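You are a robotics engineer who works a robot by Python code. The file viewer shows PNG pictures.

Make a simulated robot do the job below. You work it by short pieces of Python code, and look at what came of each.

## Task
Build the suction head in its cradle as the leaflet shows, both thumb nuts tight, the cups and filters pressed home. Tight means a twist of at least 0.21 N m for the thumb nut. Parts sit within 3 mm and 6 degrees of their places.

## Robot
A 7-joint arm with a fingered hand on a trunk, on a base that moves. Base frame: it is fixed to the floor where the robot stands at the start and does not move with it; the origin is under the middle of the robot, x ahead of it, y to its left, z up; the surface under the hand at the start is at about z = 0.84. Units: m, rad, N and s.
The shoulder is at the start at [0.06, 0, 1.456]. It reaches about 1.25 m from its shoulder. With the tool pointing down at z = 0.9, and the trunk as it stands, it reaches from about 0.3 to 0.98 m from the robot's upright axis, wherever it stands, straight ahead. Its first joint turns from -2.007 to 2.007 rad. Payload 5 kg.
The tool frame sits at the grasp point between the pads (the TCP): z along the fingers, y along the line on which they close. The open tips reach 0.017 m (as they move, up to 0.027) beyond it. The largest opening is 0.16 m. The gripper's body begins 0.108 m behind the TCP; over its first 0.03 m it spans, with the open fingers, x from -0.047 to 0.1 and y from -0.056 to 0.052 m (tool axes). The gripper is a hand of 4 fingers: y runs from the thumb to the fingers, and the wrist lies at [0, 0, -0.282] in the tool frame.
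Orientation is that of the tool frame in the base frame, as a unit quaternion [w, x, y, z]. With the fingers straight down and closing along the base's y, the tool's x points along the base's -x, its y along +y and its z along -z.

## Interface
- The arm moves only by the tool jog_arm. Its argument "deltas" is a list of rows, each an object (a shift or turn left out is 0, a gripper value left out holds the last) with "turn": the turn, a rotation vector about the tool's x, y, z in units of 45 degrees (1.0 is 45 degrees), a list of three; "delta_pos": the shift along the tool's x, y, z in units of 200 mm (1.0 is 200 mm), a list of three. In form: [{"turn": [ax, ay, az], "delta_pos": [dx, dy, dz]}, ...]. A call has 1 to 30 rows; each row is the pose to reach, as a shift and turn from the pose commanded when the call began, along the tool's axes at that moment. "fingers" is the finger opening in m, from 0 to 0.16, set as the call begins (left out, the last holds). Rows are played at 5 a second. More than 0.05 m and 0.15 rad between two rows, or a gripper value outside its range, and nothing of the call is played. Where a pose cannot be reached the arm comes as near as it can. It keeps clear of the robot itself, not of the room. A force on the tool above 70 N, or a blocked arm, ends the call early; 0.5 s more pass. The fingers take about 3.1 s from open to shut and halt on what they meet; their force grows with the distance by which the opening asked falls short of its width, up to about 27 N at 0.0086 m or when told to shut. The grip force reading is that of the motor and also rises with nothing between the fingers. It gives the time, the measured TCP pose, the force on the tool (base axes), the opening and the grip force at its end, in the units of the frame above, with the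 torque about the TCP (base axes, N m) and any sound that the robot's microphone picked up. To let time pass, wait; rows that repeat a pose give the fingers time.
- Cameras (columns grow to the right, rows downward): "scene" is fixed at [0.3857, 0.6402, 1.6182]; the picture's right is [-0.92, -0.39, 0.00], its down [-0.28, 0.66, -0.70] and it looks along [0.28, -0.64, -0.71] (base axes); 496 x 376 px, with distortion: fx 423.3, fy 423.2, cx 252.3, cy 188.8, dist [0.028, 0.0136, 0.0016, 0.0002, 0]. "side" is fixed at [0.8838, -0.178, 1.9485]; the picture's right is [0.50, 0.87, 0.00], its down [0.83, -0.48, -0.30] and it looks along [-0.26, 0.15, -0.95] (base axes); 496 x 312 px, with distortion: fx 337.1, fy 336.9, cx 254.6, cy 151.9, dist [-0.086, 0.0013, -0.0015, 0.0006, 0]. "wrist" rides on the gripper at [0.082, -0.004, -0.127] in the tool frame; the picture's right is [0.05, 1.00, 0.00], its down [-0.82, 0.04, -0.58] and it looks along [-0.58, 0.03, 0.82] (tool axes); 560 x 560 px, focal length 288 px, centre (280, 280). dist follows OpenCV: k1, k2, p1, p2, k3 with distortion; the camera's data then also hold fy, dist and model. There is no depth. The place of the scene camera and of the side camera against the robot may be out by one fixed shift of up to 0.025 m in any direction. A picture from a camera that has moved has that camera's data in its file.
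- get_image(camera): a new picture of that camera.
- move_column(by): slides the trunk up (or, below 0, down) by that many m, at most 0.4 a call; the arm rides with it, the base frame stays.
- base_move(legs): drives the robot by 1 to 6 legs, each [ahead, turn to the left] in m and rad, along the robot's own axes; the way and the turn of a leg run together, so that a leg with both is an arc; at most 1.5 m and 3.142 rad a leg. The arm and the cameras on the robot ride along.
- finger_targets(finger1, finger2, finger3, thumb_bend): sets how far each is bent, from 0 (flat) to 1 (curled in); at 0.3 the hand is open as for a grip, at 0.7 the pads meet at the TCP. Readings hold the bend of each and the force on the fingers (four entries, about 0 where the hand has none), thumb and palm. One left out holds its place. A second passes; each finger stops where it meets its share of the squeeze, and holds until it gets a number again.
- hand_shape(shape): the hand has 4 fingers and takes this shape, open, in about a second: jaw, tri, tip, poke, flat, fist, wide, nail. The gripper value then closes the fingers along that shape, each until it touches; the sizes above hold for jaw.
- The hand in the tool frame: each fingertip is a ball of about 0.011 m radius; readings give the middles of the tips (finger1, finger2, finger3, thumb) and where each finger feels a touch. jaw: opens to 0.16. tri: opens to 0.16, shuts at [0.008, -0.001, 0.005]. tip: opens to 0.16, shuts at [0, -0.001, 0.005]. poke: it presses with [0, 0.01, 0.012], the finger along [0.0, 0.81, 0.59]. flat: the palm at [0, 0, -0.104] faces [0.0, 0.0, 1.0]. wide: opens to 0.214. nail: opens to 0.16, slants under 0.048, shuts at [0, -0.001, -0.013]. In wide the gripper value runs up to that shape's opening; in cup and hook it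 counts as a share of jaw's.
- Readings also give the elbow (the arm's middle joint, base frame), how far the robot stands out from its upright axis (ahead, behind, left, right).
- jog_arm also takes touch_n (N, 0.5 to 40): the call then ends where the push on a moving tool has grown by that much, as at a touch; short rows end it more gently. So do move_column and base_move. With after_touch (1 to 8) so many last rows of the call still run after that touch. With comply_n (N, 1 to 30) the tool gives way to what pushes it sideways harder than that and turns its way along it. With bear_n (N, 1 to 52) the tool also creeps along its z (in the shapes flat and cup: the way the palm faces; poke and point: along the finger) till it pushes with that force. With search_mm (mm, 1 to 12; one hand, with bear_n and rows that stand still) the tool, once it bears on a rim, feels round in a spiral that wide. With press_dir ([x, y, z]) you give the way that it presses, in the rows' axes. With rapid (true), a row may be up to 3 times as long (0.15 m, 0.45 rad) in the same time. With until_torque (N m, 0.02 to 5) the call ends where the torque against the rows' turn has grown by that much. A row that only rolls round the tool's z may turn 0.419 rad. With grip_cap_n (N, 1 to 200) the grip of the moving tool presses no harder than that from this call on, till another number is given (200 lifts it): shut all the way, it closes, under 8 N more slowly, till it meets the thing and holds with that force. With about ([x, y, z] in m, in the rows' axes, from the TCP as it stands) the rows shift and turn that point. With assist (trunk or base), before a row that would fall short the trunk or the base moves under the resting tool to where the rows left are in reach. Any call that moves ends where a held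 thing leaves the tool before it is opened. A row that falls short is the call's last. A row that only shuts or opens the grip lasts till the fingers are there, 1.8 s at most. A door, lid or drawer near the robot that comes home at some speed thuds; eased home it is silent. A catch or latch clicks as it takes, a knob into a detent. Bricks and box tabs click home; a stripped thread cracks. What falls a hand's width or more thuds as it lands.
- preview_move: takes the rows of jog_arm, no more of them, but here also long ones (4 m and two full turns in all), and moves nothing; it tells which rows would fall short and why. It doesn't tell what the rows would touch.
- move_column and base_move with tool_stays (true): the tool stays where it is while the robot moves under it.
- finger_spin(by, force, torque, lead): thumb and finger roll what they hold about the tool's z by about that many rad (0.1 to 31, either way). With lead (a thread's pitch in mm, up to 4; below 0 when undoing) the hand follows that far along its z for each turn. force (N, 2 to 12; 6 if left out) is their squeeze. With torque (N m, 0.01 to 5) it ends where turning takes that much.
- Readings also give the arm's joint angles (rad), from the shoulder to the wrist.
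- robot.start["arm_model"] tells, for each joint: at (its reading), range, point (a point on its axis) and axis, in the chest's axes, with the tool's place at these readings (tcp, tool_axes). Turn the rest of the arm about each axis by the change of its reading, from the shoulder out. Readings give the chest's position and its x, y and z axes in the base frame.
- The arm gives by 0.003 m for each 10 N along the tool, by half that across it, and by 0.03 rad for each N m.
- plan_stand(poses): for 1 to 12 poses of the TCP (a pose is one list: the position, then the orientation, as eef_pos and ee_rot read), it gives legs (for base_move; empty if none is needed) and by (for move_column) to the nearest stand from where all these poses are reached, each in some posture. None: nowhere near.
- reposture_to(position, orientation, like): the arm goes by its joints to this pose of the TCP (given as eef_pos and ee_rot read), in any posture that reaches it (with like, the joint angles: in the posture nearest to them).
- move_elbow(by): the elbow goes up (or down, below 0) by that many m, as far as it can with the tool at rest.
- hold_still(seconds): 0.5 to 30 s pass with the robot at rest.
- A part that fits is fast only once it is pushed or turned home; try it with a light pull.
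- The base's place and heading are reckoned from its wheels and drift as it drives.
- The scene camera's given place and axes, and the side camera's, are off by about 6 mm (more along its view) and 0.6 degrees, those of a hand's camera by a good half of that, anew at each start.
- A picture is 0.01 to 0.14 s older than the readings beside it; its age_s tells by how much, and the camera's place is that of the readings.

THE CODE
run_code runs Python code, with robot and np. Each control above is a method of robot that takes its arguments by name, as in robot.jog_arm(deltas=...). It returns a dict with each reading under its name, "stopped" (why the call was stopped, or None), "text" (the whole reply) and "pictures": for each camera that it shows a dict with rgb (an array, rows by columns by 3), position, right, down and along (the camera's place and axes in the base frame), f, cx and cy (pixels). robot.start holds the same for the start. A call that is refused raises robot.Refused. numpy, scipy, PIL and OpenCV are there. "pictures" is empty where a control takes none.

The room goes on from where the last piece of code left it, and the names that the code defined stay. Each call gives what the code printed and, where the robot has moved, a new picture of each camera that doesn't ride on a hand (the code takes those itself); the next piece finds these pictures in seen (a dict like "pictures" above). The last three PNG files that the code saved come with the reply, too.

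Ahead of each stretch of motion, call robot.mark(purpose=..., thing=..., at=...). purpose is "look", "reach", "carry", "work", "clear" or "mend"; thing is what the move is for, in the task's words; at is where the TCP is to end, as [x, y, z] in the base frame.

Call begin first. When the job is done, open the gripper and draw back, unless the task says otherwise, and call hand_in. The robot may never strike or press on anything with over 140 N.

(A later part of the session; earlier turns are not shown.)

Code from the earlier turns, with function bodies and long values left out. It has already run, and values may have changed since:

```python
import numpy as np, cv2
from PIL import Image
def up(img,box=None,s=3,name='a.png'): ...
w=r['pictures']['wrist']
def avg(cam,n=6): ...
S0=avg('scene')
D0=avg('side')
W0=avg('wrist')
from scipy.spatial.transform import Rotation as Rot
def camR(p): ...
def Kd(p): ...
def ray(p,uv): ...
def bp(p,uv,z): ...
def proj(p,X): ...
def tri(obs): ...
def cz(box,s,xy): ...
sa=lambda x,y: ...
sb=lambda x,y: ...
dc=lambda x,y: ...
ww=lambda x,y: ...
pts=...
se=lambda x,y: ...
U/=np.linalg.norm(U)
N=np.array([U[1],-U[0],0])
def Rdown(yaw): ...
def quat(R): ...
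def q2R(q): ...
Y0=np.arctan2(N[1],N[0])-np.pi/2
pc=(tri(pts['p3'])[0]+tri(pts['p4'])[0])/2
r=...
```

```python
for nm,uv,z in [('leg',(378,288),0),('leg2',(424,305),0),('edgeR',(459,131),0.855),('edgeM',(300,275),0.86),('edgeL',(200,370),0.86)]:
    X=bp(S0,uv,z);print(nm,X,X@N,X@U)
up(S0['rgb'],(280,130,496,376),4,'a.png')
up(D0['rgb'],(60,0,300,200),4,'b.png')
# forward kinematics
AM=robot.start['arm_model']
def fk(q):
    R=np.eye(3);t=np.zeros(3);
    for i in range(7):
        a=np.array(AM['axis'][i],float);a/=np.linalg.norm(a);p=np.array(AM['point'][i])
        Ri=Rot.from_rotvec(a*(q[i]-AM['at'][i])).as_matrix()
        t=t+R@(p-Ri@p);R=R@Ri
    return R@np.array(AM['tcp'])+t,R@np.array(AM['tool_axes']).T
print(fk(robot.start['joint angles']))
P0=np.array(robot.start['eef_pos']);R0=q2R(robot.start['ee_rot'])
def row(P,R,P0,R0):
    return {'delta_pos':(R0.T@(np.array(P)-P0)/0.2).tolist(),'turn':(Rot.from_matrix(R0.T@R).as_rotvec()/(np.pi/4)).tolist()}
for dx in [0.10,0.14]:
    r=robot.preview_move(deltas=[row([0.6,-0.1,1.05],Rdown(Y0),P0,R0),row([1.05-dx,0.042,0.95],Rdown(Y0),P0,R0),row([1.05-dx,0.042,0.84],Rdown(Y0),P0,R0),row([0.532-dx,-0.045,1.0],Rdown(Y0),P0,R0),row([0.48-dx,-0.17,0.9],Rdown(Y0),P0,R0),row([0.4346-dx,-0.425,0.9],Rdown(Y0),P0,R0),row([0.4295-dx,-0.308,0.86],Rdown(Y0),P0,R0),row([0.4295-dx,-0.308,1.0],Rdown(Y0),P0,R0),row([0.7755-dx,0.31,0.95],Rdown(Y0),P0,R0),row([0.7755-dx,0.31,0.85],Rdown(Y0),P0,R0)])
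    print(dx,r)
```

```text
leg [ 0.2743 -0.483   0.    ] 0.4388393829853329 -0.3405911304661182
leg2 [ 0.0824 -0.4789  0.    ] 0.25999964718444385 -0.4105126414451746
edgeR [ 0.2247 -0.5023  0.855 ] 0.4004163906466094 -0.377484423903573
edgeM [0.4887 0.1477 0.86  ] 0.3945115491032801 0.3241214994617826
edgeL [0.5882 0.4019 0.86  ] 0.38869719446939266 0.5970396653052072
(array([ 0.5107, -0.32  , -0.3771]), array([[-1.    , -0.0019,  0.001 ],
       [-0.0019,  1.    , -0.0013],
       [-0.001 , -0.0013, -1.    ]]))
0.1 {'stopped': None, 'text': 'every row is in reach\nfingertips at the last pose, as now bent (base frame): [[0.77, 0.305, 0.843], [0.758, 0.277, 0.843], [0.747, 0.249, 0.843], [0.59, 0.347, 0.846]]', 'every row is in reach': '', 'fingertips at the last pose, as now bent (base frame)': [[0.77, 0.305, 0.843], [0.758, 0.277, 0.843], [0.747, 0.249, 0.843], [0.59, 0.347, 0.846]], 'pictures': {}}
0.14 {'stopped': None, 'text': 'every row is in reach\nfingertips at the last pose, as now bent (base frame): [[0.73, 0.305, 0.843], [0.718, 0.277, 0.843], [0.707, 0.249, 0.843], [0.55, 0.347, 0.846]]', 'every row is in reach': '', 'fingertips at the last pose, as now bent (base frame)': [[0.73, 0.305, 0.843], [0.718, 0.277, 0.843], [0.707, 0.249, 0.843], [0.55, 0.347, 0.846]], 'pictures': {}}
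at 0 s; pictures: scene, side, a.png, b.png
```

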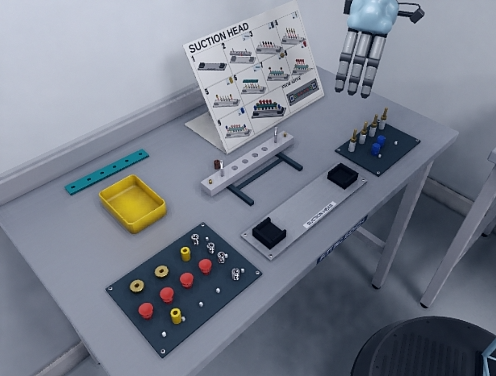

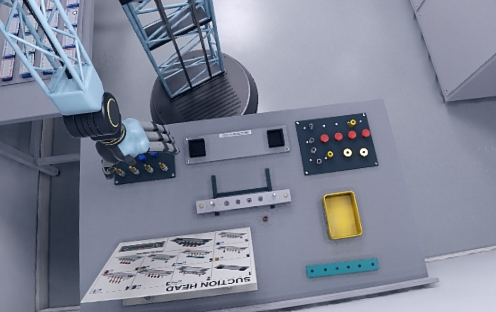

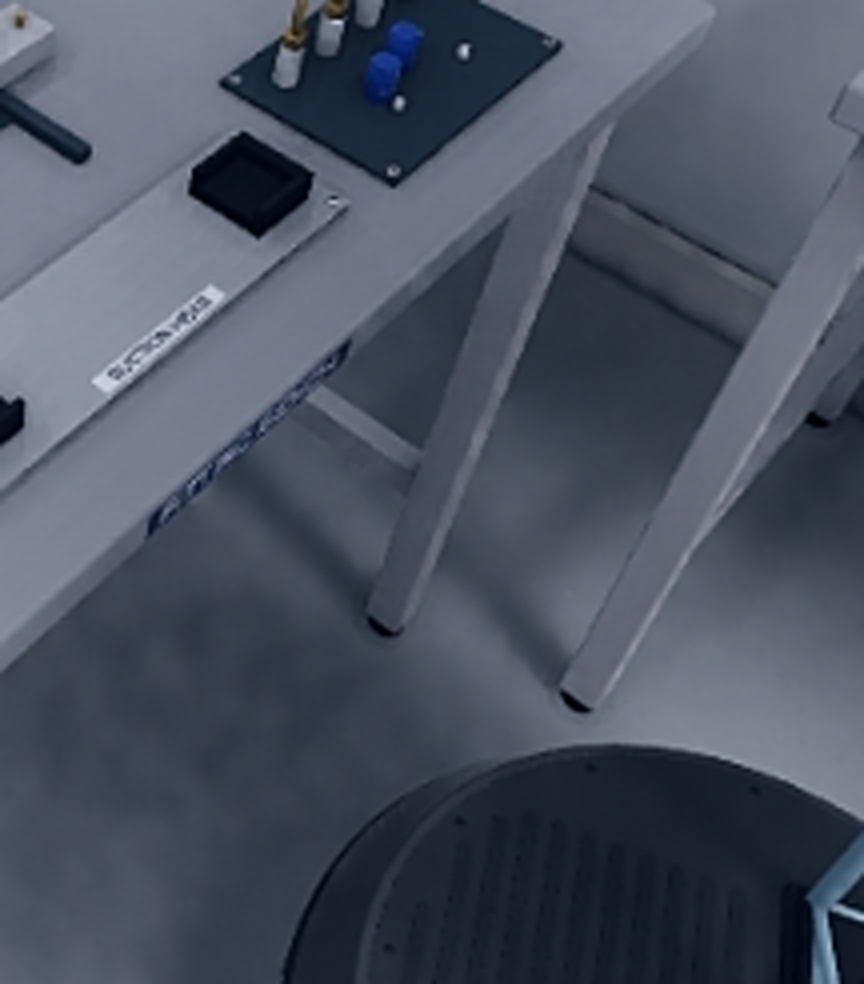

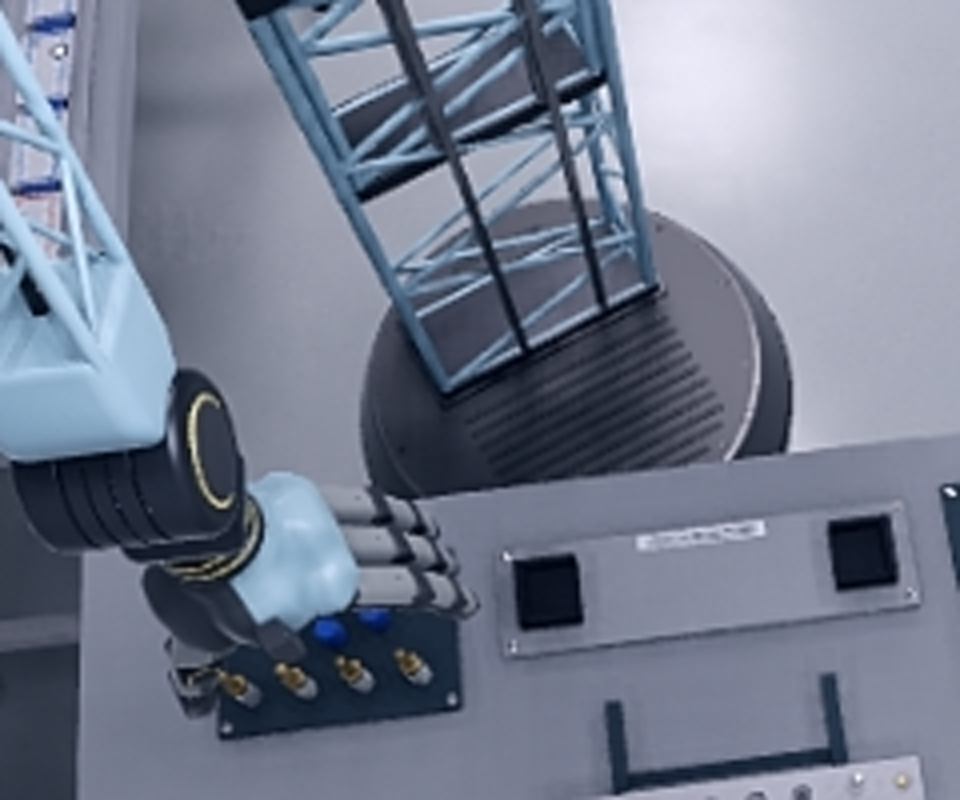

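```python
from scipy.spatial.transform import Slerp
import time,pickle
ST={'r':robot.start}
LOG=[]
def upd(r):
    if 'eef_pos' in r: ST['r']=r; LOG.append({k:v for k,v in r.items() if k!='pictures'})
    return r
def cur(): return np.array(ST['r']['eef_pos'],float),q2R(ST['r']['ee_rot'])
def nu(n,u,z): return n*N+u*U+np.array([0,0,z])
def tonu(X): X=np.array(X); return np.array([X@N,X@U,X[2]])
def show(r=None):
    r=r or ST['r'];P,R=np.array(r['eef_pos']),q2R(r['ee_rot'])
    rv=np.degrees(Rot.from_matrix(R@Rdown(Y0).T).as_rotvec())
    F=np.array(r['contact_force']);T=np.array(r['torque'])
    print('t',r['t'],'nuz',tonu(P),'rot(n,u,z)deg',np.round(tonu(rv),2),'F(nuz)',np.round(tonu(F),1),'T',np.round(tonu(T),2),'w',r['gripper_width'],'gf',r['gripper_force'],'ff',r.get('finger forces'),'stop',r['stopped'])
def path(wps,P0,R0,step=0.045,astep=0.13,blend=0.04,minrows=1,ease=True):
    Ps=[P0]+[np.array(w[0],float) for w in wps];Rs=[R0]+[w[1] for w in wps]
    # dense polyline with rounded corners; parameter s = waypoint index
    pts_=[Ps[0]];ss=[0.]
    for i in range(1,len(Ps)):
        if i<len(Ps)-1:
            a=Ps[i]-Ps[i-1];b=Ps[i+1]-Ps[i];la=np.linalg.norm(a)+1e-9;lb=np.linalg.norm(b)+1e-9
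            da=min(blend,la*(0.5 if i>1 else 0.7));db=min(blend,lb*(0.5 if i<len(Ps)-2 else 0.7))
            A=Ps[i]-a/la*da;B=Ps[i]+b/lb*db;sA=i-da/la;sB=i+db/lb
            p0=pts_[-1];s0=ss[-1]
            for t in np.linspace(0,1,40)[1:]: pts_.append(p0+(A-p0)*t);ss.append(s0+(sA-s0)*t)
            for t in np.linspace(0,1,20)[1:]: pts_.append((1-t)**2*A+2*t*(1-t)*Ps[i]+t*t*B);ss.append(sA+(sB-sA)*t)
        else:
            p0=pts_[-1];s0=ss[-1]
            for t in np.linspace(0,1,40)[1:]: pts_.append(p0+(Ps[i]-p0)*t);ss.append(s0+(i-s0)*t)
    pts_=np.array(pts_);ss=np.clip(np.array(ss),0,len(Ps)-1)
    sl=Slerp(np.arange(len(Rs)),Rot.from_matrix(np.array(Rs)));rr=sl(ss)
    d=np.maximum(np.linalg.norm(np.diff(pts_,axis=0),axis=1)/step,(rr[:-1].inv()*rr[1:]).magnitude()/astep)+1e-9
    c=np.r_[0,np.cumsum(d)];L=c[-1]
    n=max(int(np.ceil(L+(1.4 if ease else 0)-1e-6)),minrows,1)
    wts=np.ones(n)
    if ease and n>=3: wts[0]=0.55;wts[-1]=0.35
    if ease and n>=5: wts[-2]=0.75
    g=np.cumsum(wts)/wts.sum()*L
    out=[]
    for x in g:
        out.append((np.array([np.interp(x,c,pts_[:,k]) for k in range(3)]),sl(min(np.interp(x,c,ss),len(Ps)-1)).as_matrix()))
    return out
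def go(wps,step=0.045,astep=0.13,blend=0.04,minrows=1,ease=True,base=None,hold=0,quiet=False,**kw):
    P0,R0=base if base is not None else cur()
    ps=path(wps,P0,R0,step,astep,blend,minrows,ease);ps+= [ps[-1]]*hold
    assert len(ps)<=30,len(ps)
    r=upd(robot.jog_arm(deltas=[row(P,R,P0,R0) for P,R in ps],**kw))
    ST['cmd']=ps[-1]
    if not quiet: show(r)
    return r
def mark(p,t,P): robot.mark(purpose=p,thing=t,at=[float(x) for x in P])
VW={}
def snap(name,n=4):
    p=avg('wrist',n);p['P'],p['R']=cur();p['tips']=np.array(ST['r']['fingertips']);VW[name]=p;return p
W0['P'],W0['R']=cur();W0['tips']=np.array(robot.start['fingertips']);VW['w0']=W0
RD=Rdown(Y0)
T=nu(0.708,0.162,0.985)
mark('reach','bar of the suction head',T)
r=upd(robot.base_move(legs=[[0.12,0]]));print(r['text'])
snap('w1');S1=avg('scene');D1=avg('side')
r=go([(nu(0.70,0.12,1.04),Rdown(Y0*0.93)),(T,RD)],fingers=0.065,blend=0.06);print(r['text'])
p=snap('w2');up(p['rgb'],None,2,'w.png');up(VW['w1']['rgb'],None,2,'a.png')
for k,p in VW.items(): print(k,p['R'].T@(p['position']-p['P']),(camR(p)@p['R']).ravel())
```

```text
t: 1.5
eef_pos: [0.6334, -0.3202, 1.0767]
ee_rot: [-0.001, 0.0, 1.0, 0.0]
contact_force: [0.4, -0.3, 0.3]
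torque: [0.0, 0.02, -0.04]
gripper_width: 0.1598
gripper_force: 0.1
shape: jaw
bend: [0.3, 0.3, 0.3, 0.3]
finger forces: [0.1, 0.1, 0.0, 0.0, 0.0, 0.1]
fingertips: [[0.0295, 0.0906, 0.0067], [0.0001, 0.0899, 0.0073], [-0.0289, 0.0906, 0.0067], [-0.0002, -0.0915, 0.0045]]
joint angles: [0.7, 0.763, 0.098, 2.082, -0.229, 0.307, -1.981]
elbow: [0.4714, -0.2381, 1.7832]
trunk travel left (down, up): [-0.811, 0.179]
robot x, y, heading: [0.1208, -0.0018, 0.001]
stands out: [0.576, 0.31, 0.35, 0.428]
chest position: [0.1216, -0.0014, 1.4561]
chest axes: [[1.0, -0.0001, -0.0011], [0.0001, 1.0, 0.0002], [0.0011, -0.0002, 1.0]]
t 5.8 nuz [0.7059 0.1612 0.9862] rot(n,u,z)deg [-0.03  0.16 -0.09] F(nuz) [-0.1  0.6  0.6] T [ 0.    0.02 -0.01] w 0.0642 gf 0.0 ff [0.1, 0.0, 0.0, 0.0, 0.1, 0.1] stop None
t: 5.8
eef_pos: [0.7137, -0.1223, 0.9862]
ee_rot: [-0.001, 0.832, 0.554, -0.001]
contact_force: [0.1, 0.6, 0.6]
torque: [0.01, 0.02, -0.01]
gripper_width: 0.0642
gripper_force: 0.0
shape: jaw
bend: [0.54, 0.54, 0.54, 0.54]
finger forces: [0.1, 0.0, 0.0, 0.0, 0.1, 0.1]
fingertips: [[0.0294, 0.0433, 0.0061], [-0.0002, 0.0434, 0.0056], [-0.0296, 0.043, 0.0055], [0.0005, -0.0453, 0.0047]]
joint angles: [0.066, 0.951, -0.185, 2.035, 0.742, 0.225, -0.508]
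elbow: [0.6116, -0.037, 1.7121]
joints allow a turn about the tool's z of: [4.014, -4.363]
trunk travel left (down, up): [-0.811, 0.179]
robot x, y, heading: [0.1203, -0.0018, 0.001]
stands out: [0.688, 0.31, 0.35, 0.35]
chest position: [0.121, 0.0014, 1.4552]
chest axes: [[1.0, -0.0002, -0.0002], [0.0002, 1.0, 0.0001], [0.0002, -0.0001, 1.0]]
w0 [ 0.0808 -0.004  -0.1272] [ 0.0514  0.9987 -0.0001 -0.816   0.042  -0.5766 -0.5759  0.0298  0.817 ]
w1 [ 0.0823 -0.0049 -0.1271] [ 0.0515  0.9987 -0.0001 -0.8149  0.042  -0.5781 -0.5773  0.0298  0.816 ]
w2 [ 0.0825 -0.0011 -0.1281] [ 0.0533  0.9986  0.0014 -0.8163  0.0443 -0.576  -0.5751  0.0296  0.8174]
at 6 s; pictures: scene, side, w.png, a.png
```

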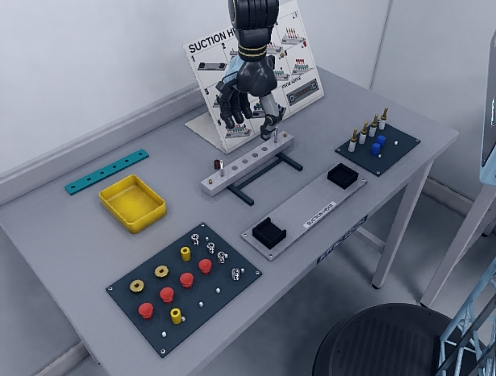

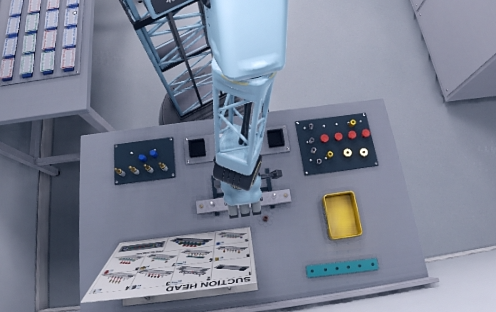

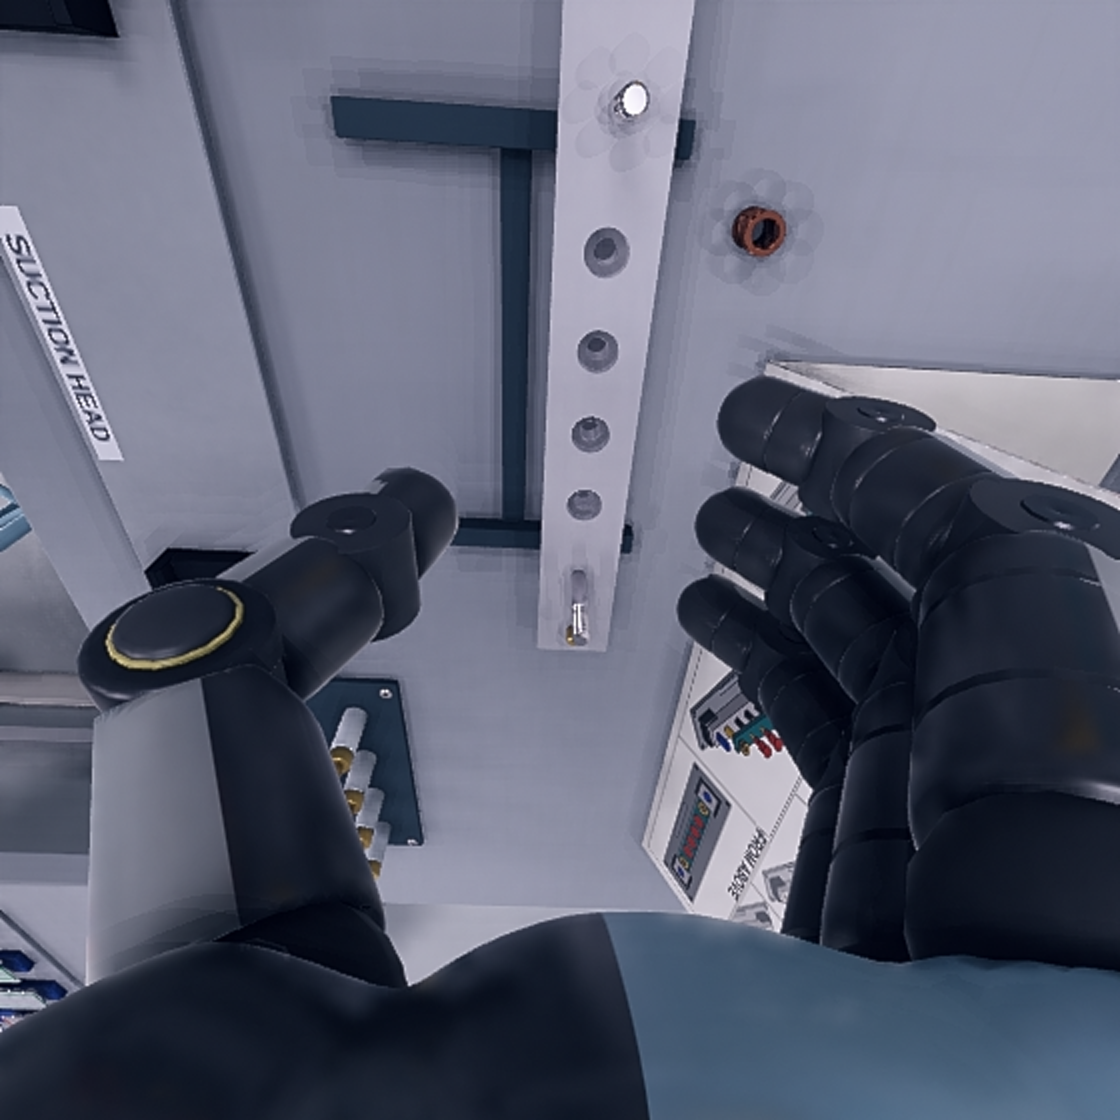

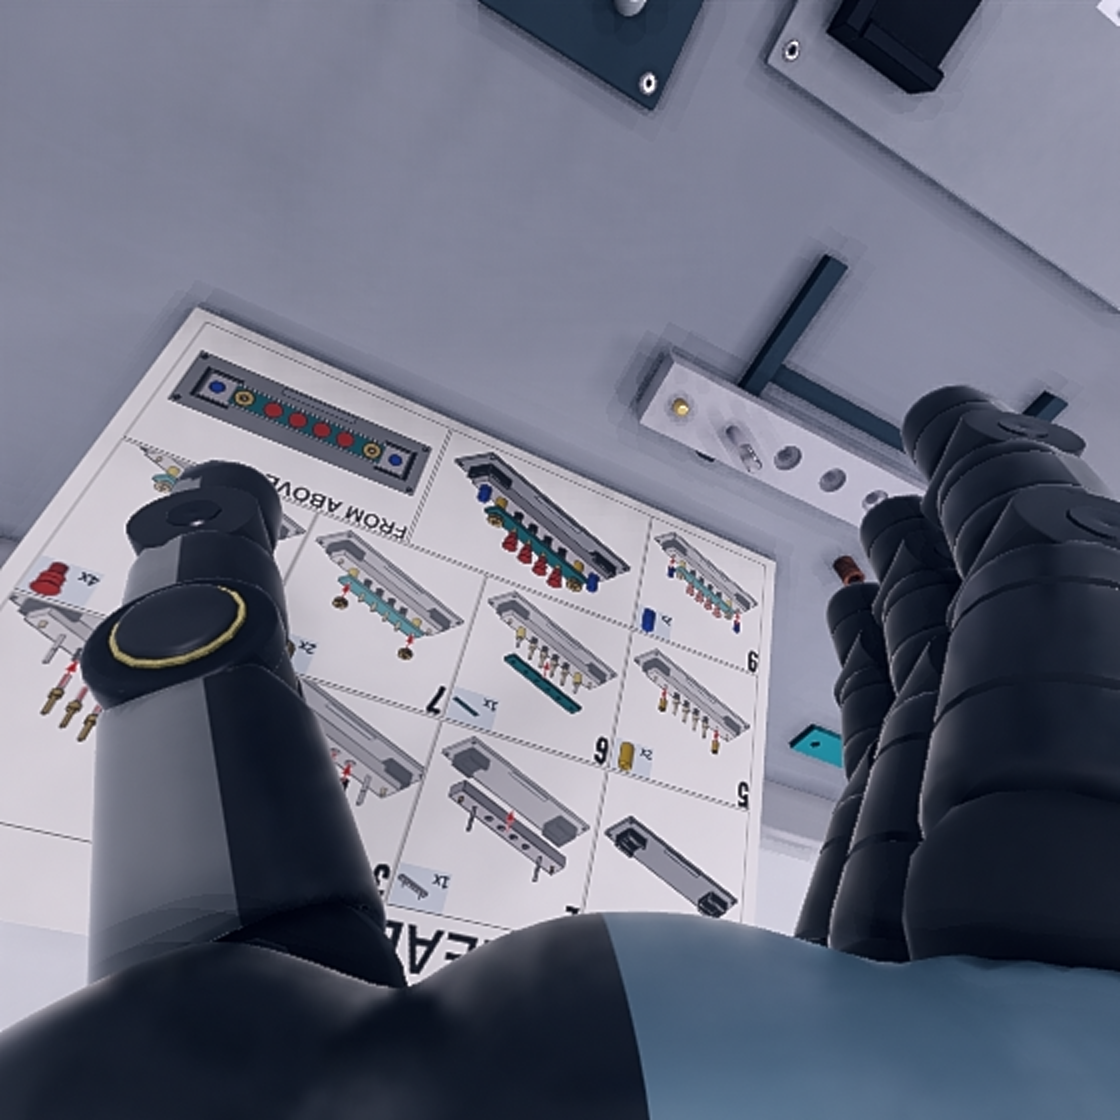

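```python
for k,p in VW.items(): print(k,p['position'],camR(p).ravel())
for i in range(3):
    r=robot.get_image(camera='wrist');print(r['pictures']['wrist']['position'],r['pictures']['wrist']['right'],r['text'])
for L in [robot.start]+LOG:
    P,R=fk(L['joint angles']);print(P+np.array([L['robot x, y, heading'][0],L['robot x, y, heading'][1],1.4552]),L['eef_pos'])
p=VW['w2']
up(p['rgb'],(240,20,420,200),6,'a.png');up(p['rgb'],(170,180,400,360),5,'b.png')
up(VW['w1']['rgb'],(300,0,480,300),4,'c.png')
```

```text
w0 [ 0.4296 -0.3254  1.2054] [-0.0514  0.9987  0.0001  0.816   0.042   0.5766  0.5759  0.0298 -0.817 ]
w1 [ 0.5514 -0.3251  1.204 ] [-0.0515  0.9987  0.0002  0.8161  0.042   0.5765  0.5757  0.0298 -0.8172]
w2 [ 0.7449 -0.0458  1.1143] [ 0.9419 -0.3359 -0.0042 -0.2723 -0.7706  0.5763 -0.1968 -0.5416 -0.8172]
[ 0.7449 -0.0458  1.1143] [ 0.9419 -0.3359 -0.0042] taken
[ 0.7449 -0.0458  1.1143] [ 0.9419 -0.3359 -0.0042] taken
[ 0.7449 -0.0458  1.1143] [ 0.9419 -0.3359 -0.0042] taken
[ 0.5114 -0.3217  1.0781] [0.5104, -0.3214, 1.0782]
[ 0.631  -0.3216  1.0781] [0.6334, -0.3202, 1.0767]
[ 0.7132 -0.124   0.9865] [0.7137, -0.1223, 0.9862]
at 6 s; pictures: a.png, b.png, c.png
```

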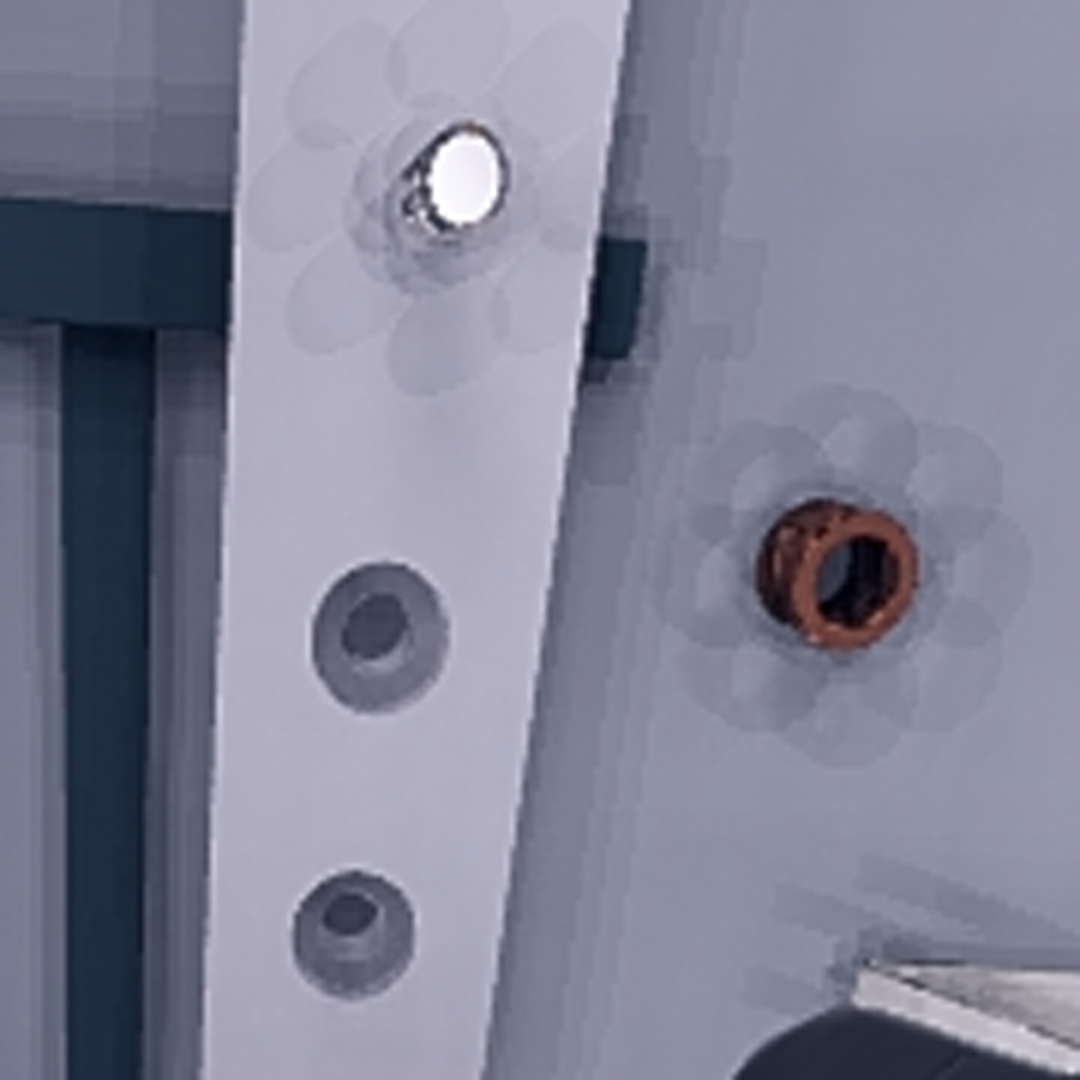

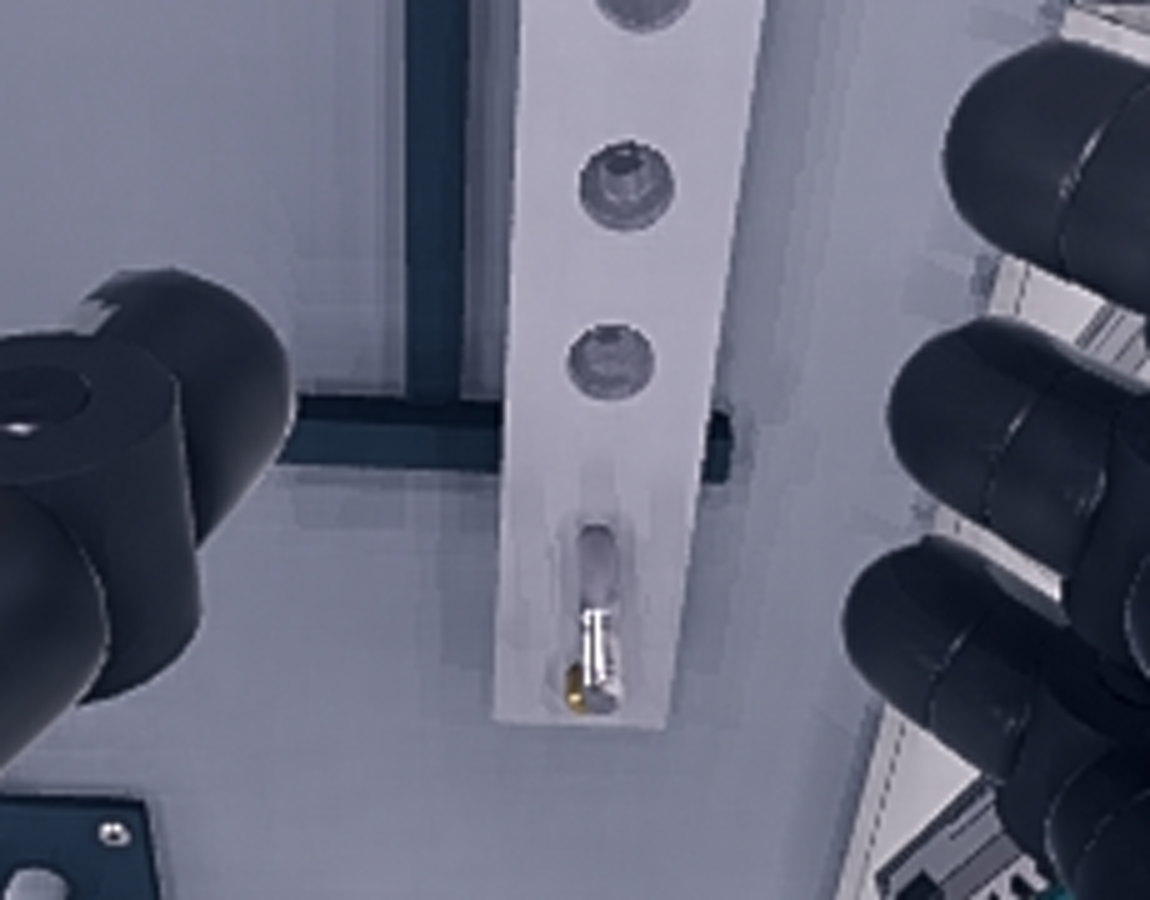

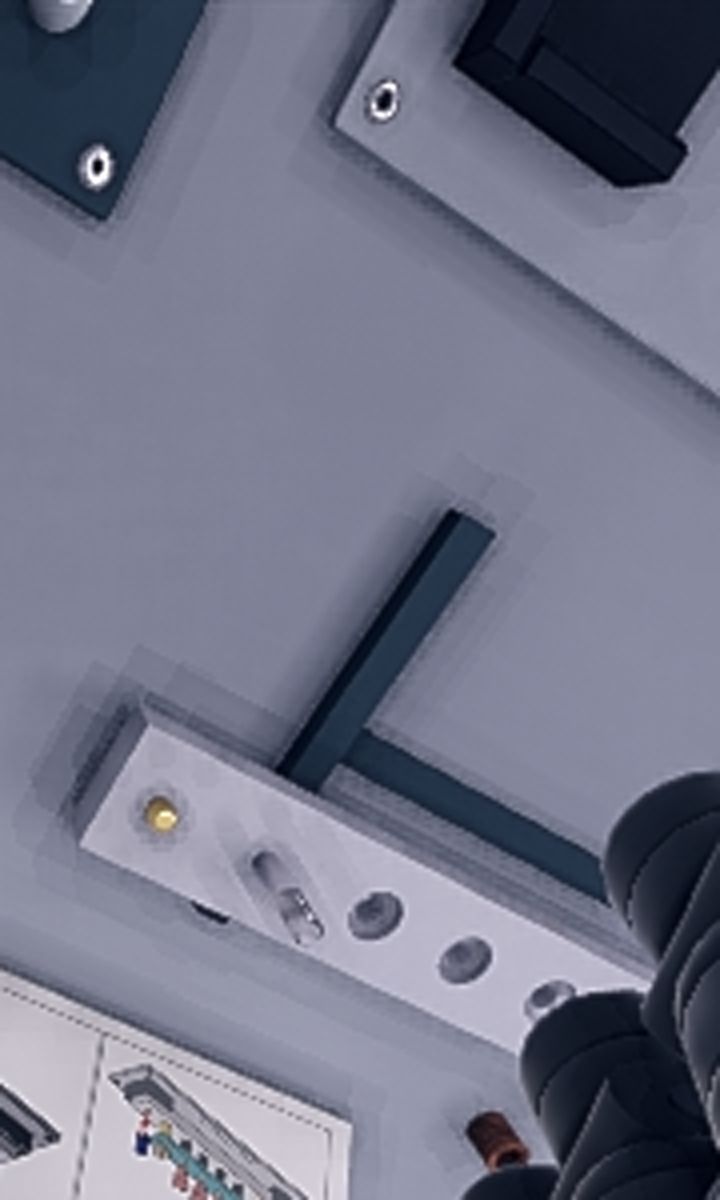

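```python
# nominal mount
CM_p=np.array([0.082,-0.004,-0.127])
A_=np.array([[0.0514,0.9987,-0.0001],[-0.816,0.042,-0.5766],[-0.5759,0.0298,0.817]])
u_,s_,vt_=np.linalg.svd(A_);CM_R=u_@vt_   # rows: right, down, along in tool axes
def toolcam(mp=None,mR=None):
    mp=CM_p if mp is None else mp;mR=CM_R if mR is None else mR
    return {'position':mp,'right':mR[0],'down':mR[1],'along':mR[2],'f':288.,'cx':280.,'cy':280.}
def sph_sil(cam,C,r,n=90):
    o=np.array(cam['position']);d=C-o;L=np.linalg.norm(d);d/=L
    a=np.array(cam['right'])-d*(d@cam['right']);a/=np.linalg.norm(a);b=np.cross(d,a)
    rr=r*np.sqrt(1-(r/L)**2);c=C-d*r*r/L
    t=np.linspace(0,2*np.pi,n,endpoint=False)
    return proj(cam,c+rr*(np.outer(np.cos(t),a)+np.outer(np.sin(t),b)))
def overlay(img,box,s,curves=(),marks=(),name='a.png',gain=1.0,gamma=1.0):
    im=img[box[1]:box[3],box[0]:box[2]].astype(np.float32)
    im=np.clip(255*(im*gain/255)**gamma,0,255).astype(np.uint8)
    im=np.ascontiguousarray(cv2.resize(im,None,fx=s,fy=s,interpolation=cv2.INTER_CUBIC))
    f=lambda uv:(np.array(uv,float)+.5-np.array(box[:2]))*s-.5
    cols=[(0,255,0),(255,0,255),(0,255,255),(255,128,0)]
    for i,c in enumerate(curves):
        col=(0,255,0)
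        if isinstance(c,tuple): c,col=c[0],cols[c[1]]
        for q in f(c): cv2.circle(im,(int(round(q[0])),int(round(q[1]))),1,col,-1)
    for m in marks:
        q=f(m);cv2.drawMarker(im,(int(round(q[0])),int(round(q[1]))),(255,0,0),cv2.MARKER_CROSS,12,1)
    if name: Image.fromarray(im).save(name)
    return im
tc=toolcam()
overlay(VW['w2']['rgb'],(170,170,430,340),5,[sph_sil(tc,t,0.011) for t in VW['w2']['tips']],name='a.png',gamma=0.6)
overlay(VW['w0']['rgb'],(60,170,540,340),2.5,[sph_sil(tc,t,0.011) for t in VW['w0']['tips']],name='b.png',gamma=0.6)
```

```text
at 6 s; pictures: a.png, b.png
```

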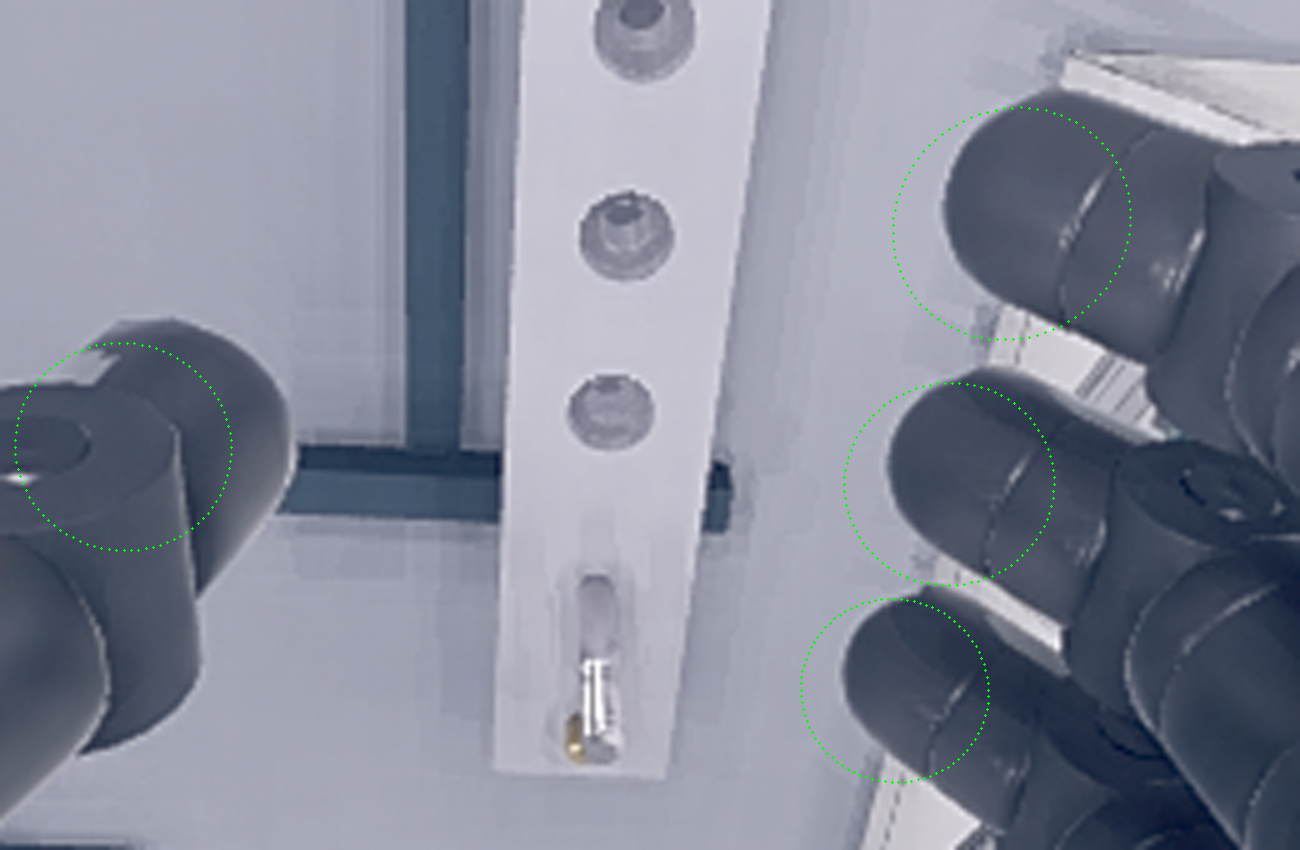

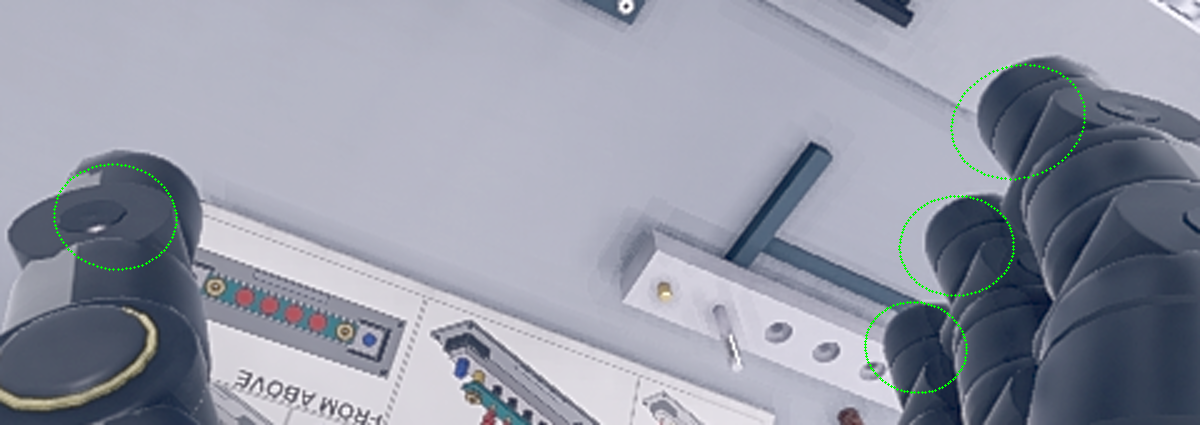

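```python
from scipy.ndimage import map_coordinates,gaussian_filter
def gray(img): return img.astype(np.float32).mean(2)
def radial_edges(g,c,r0,r1,angs,sign=1,mingrad=4):
    out=[]
    rs=np.arange(r0,r1,0.1)
    for a in np.radians(angs):
        xs=c[0]+rs*np.cos(a);ys=c[1]+rs*np.sin(a)
        v=map_coordinates(g,[ys,xs],order=3,mode='nearest');d=np.gradient(gaussian_filter(v,4),0.1)*sign
        i=np.argmax(d[3:-3])+3
        if d[i]>mingrad: out.append((xs[i],ys[i]))
    return np.array(out)
SPH=[]  # (view, tip index, edge pts)
def tipedges(vn,i,angs,off=(9.5,-3)):
    p=VW[vn];c=proj(tc,p['tips'][i])+np.array(off);rp=288*0.011/np.linalg.norm(p['tips'][i]-CM_p)
    return radial_edges(gray(p['rgb']),c,rp*0.7,rp*1.45,angs)
cv=[]
for i in range(3):
    e=tipedges('w2',i,np.arange(130,255,8));SPH.append(('w2',i,e));cv.append(e)
e=tipedges('w2',3,np.arange(-70,-5,6));SPH.append(('w2',3,e));cv.append(e)
overlay(VW['w2']['rgb'],(170,170,430,340),5,cv,name='a.png',gamma=0.6)
cv=[]
for i in range(3):
    e=tipedges('w0',i,np.arange(175,255,8));SPH.append(('w0',i,e));cv.append(e)
e=tipedges('w0',3,np.arange(-70,-15,6));SPH.append(('w0',3,e));cv.append(e)
overlay(VW['w0']['rgb'],(60,170,540,340),2.5,cv,name='b.png',gamma=0.6)
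up(VW['w0']['rgb'],(290,220,430,350),8,'c.png')
```

```text
at 6 s; pictures: a.png, b.png, c.png
```

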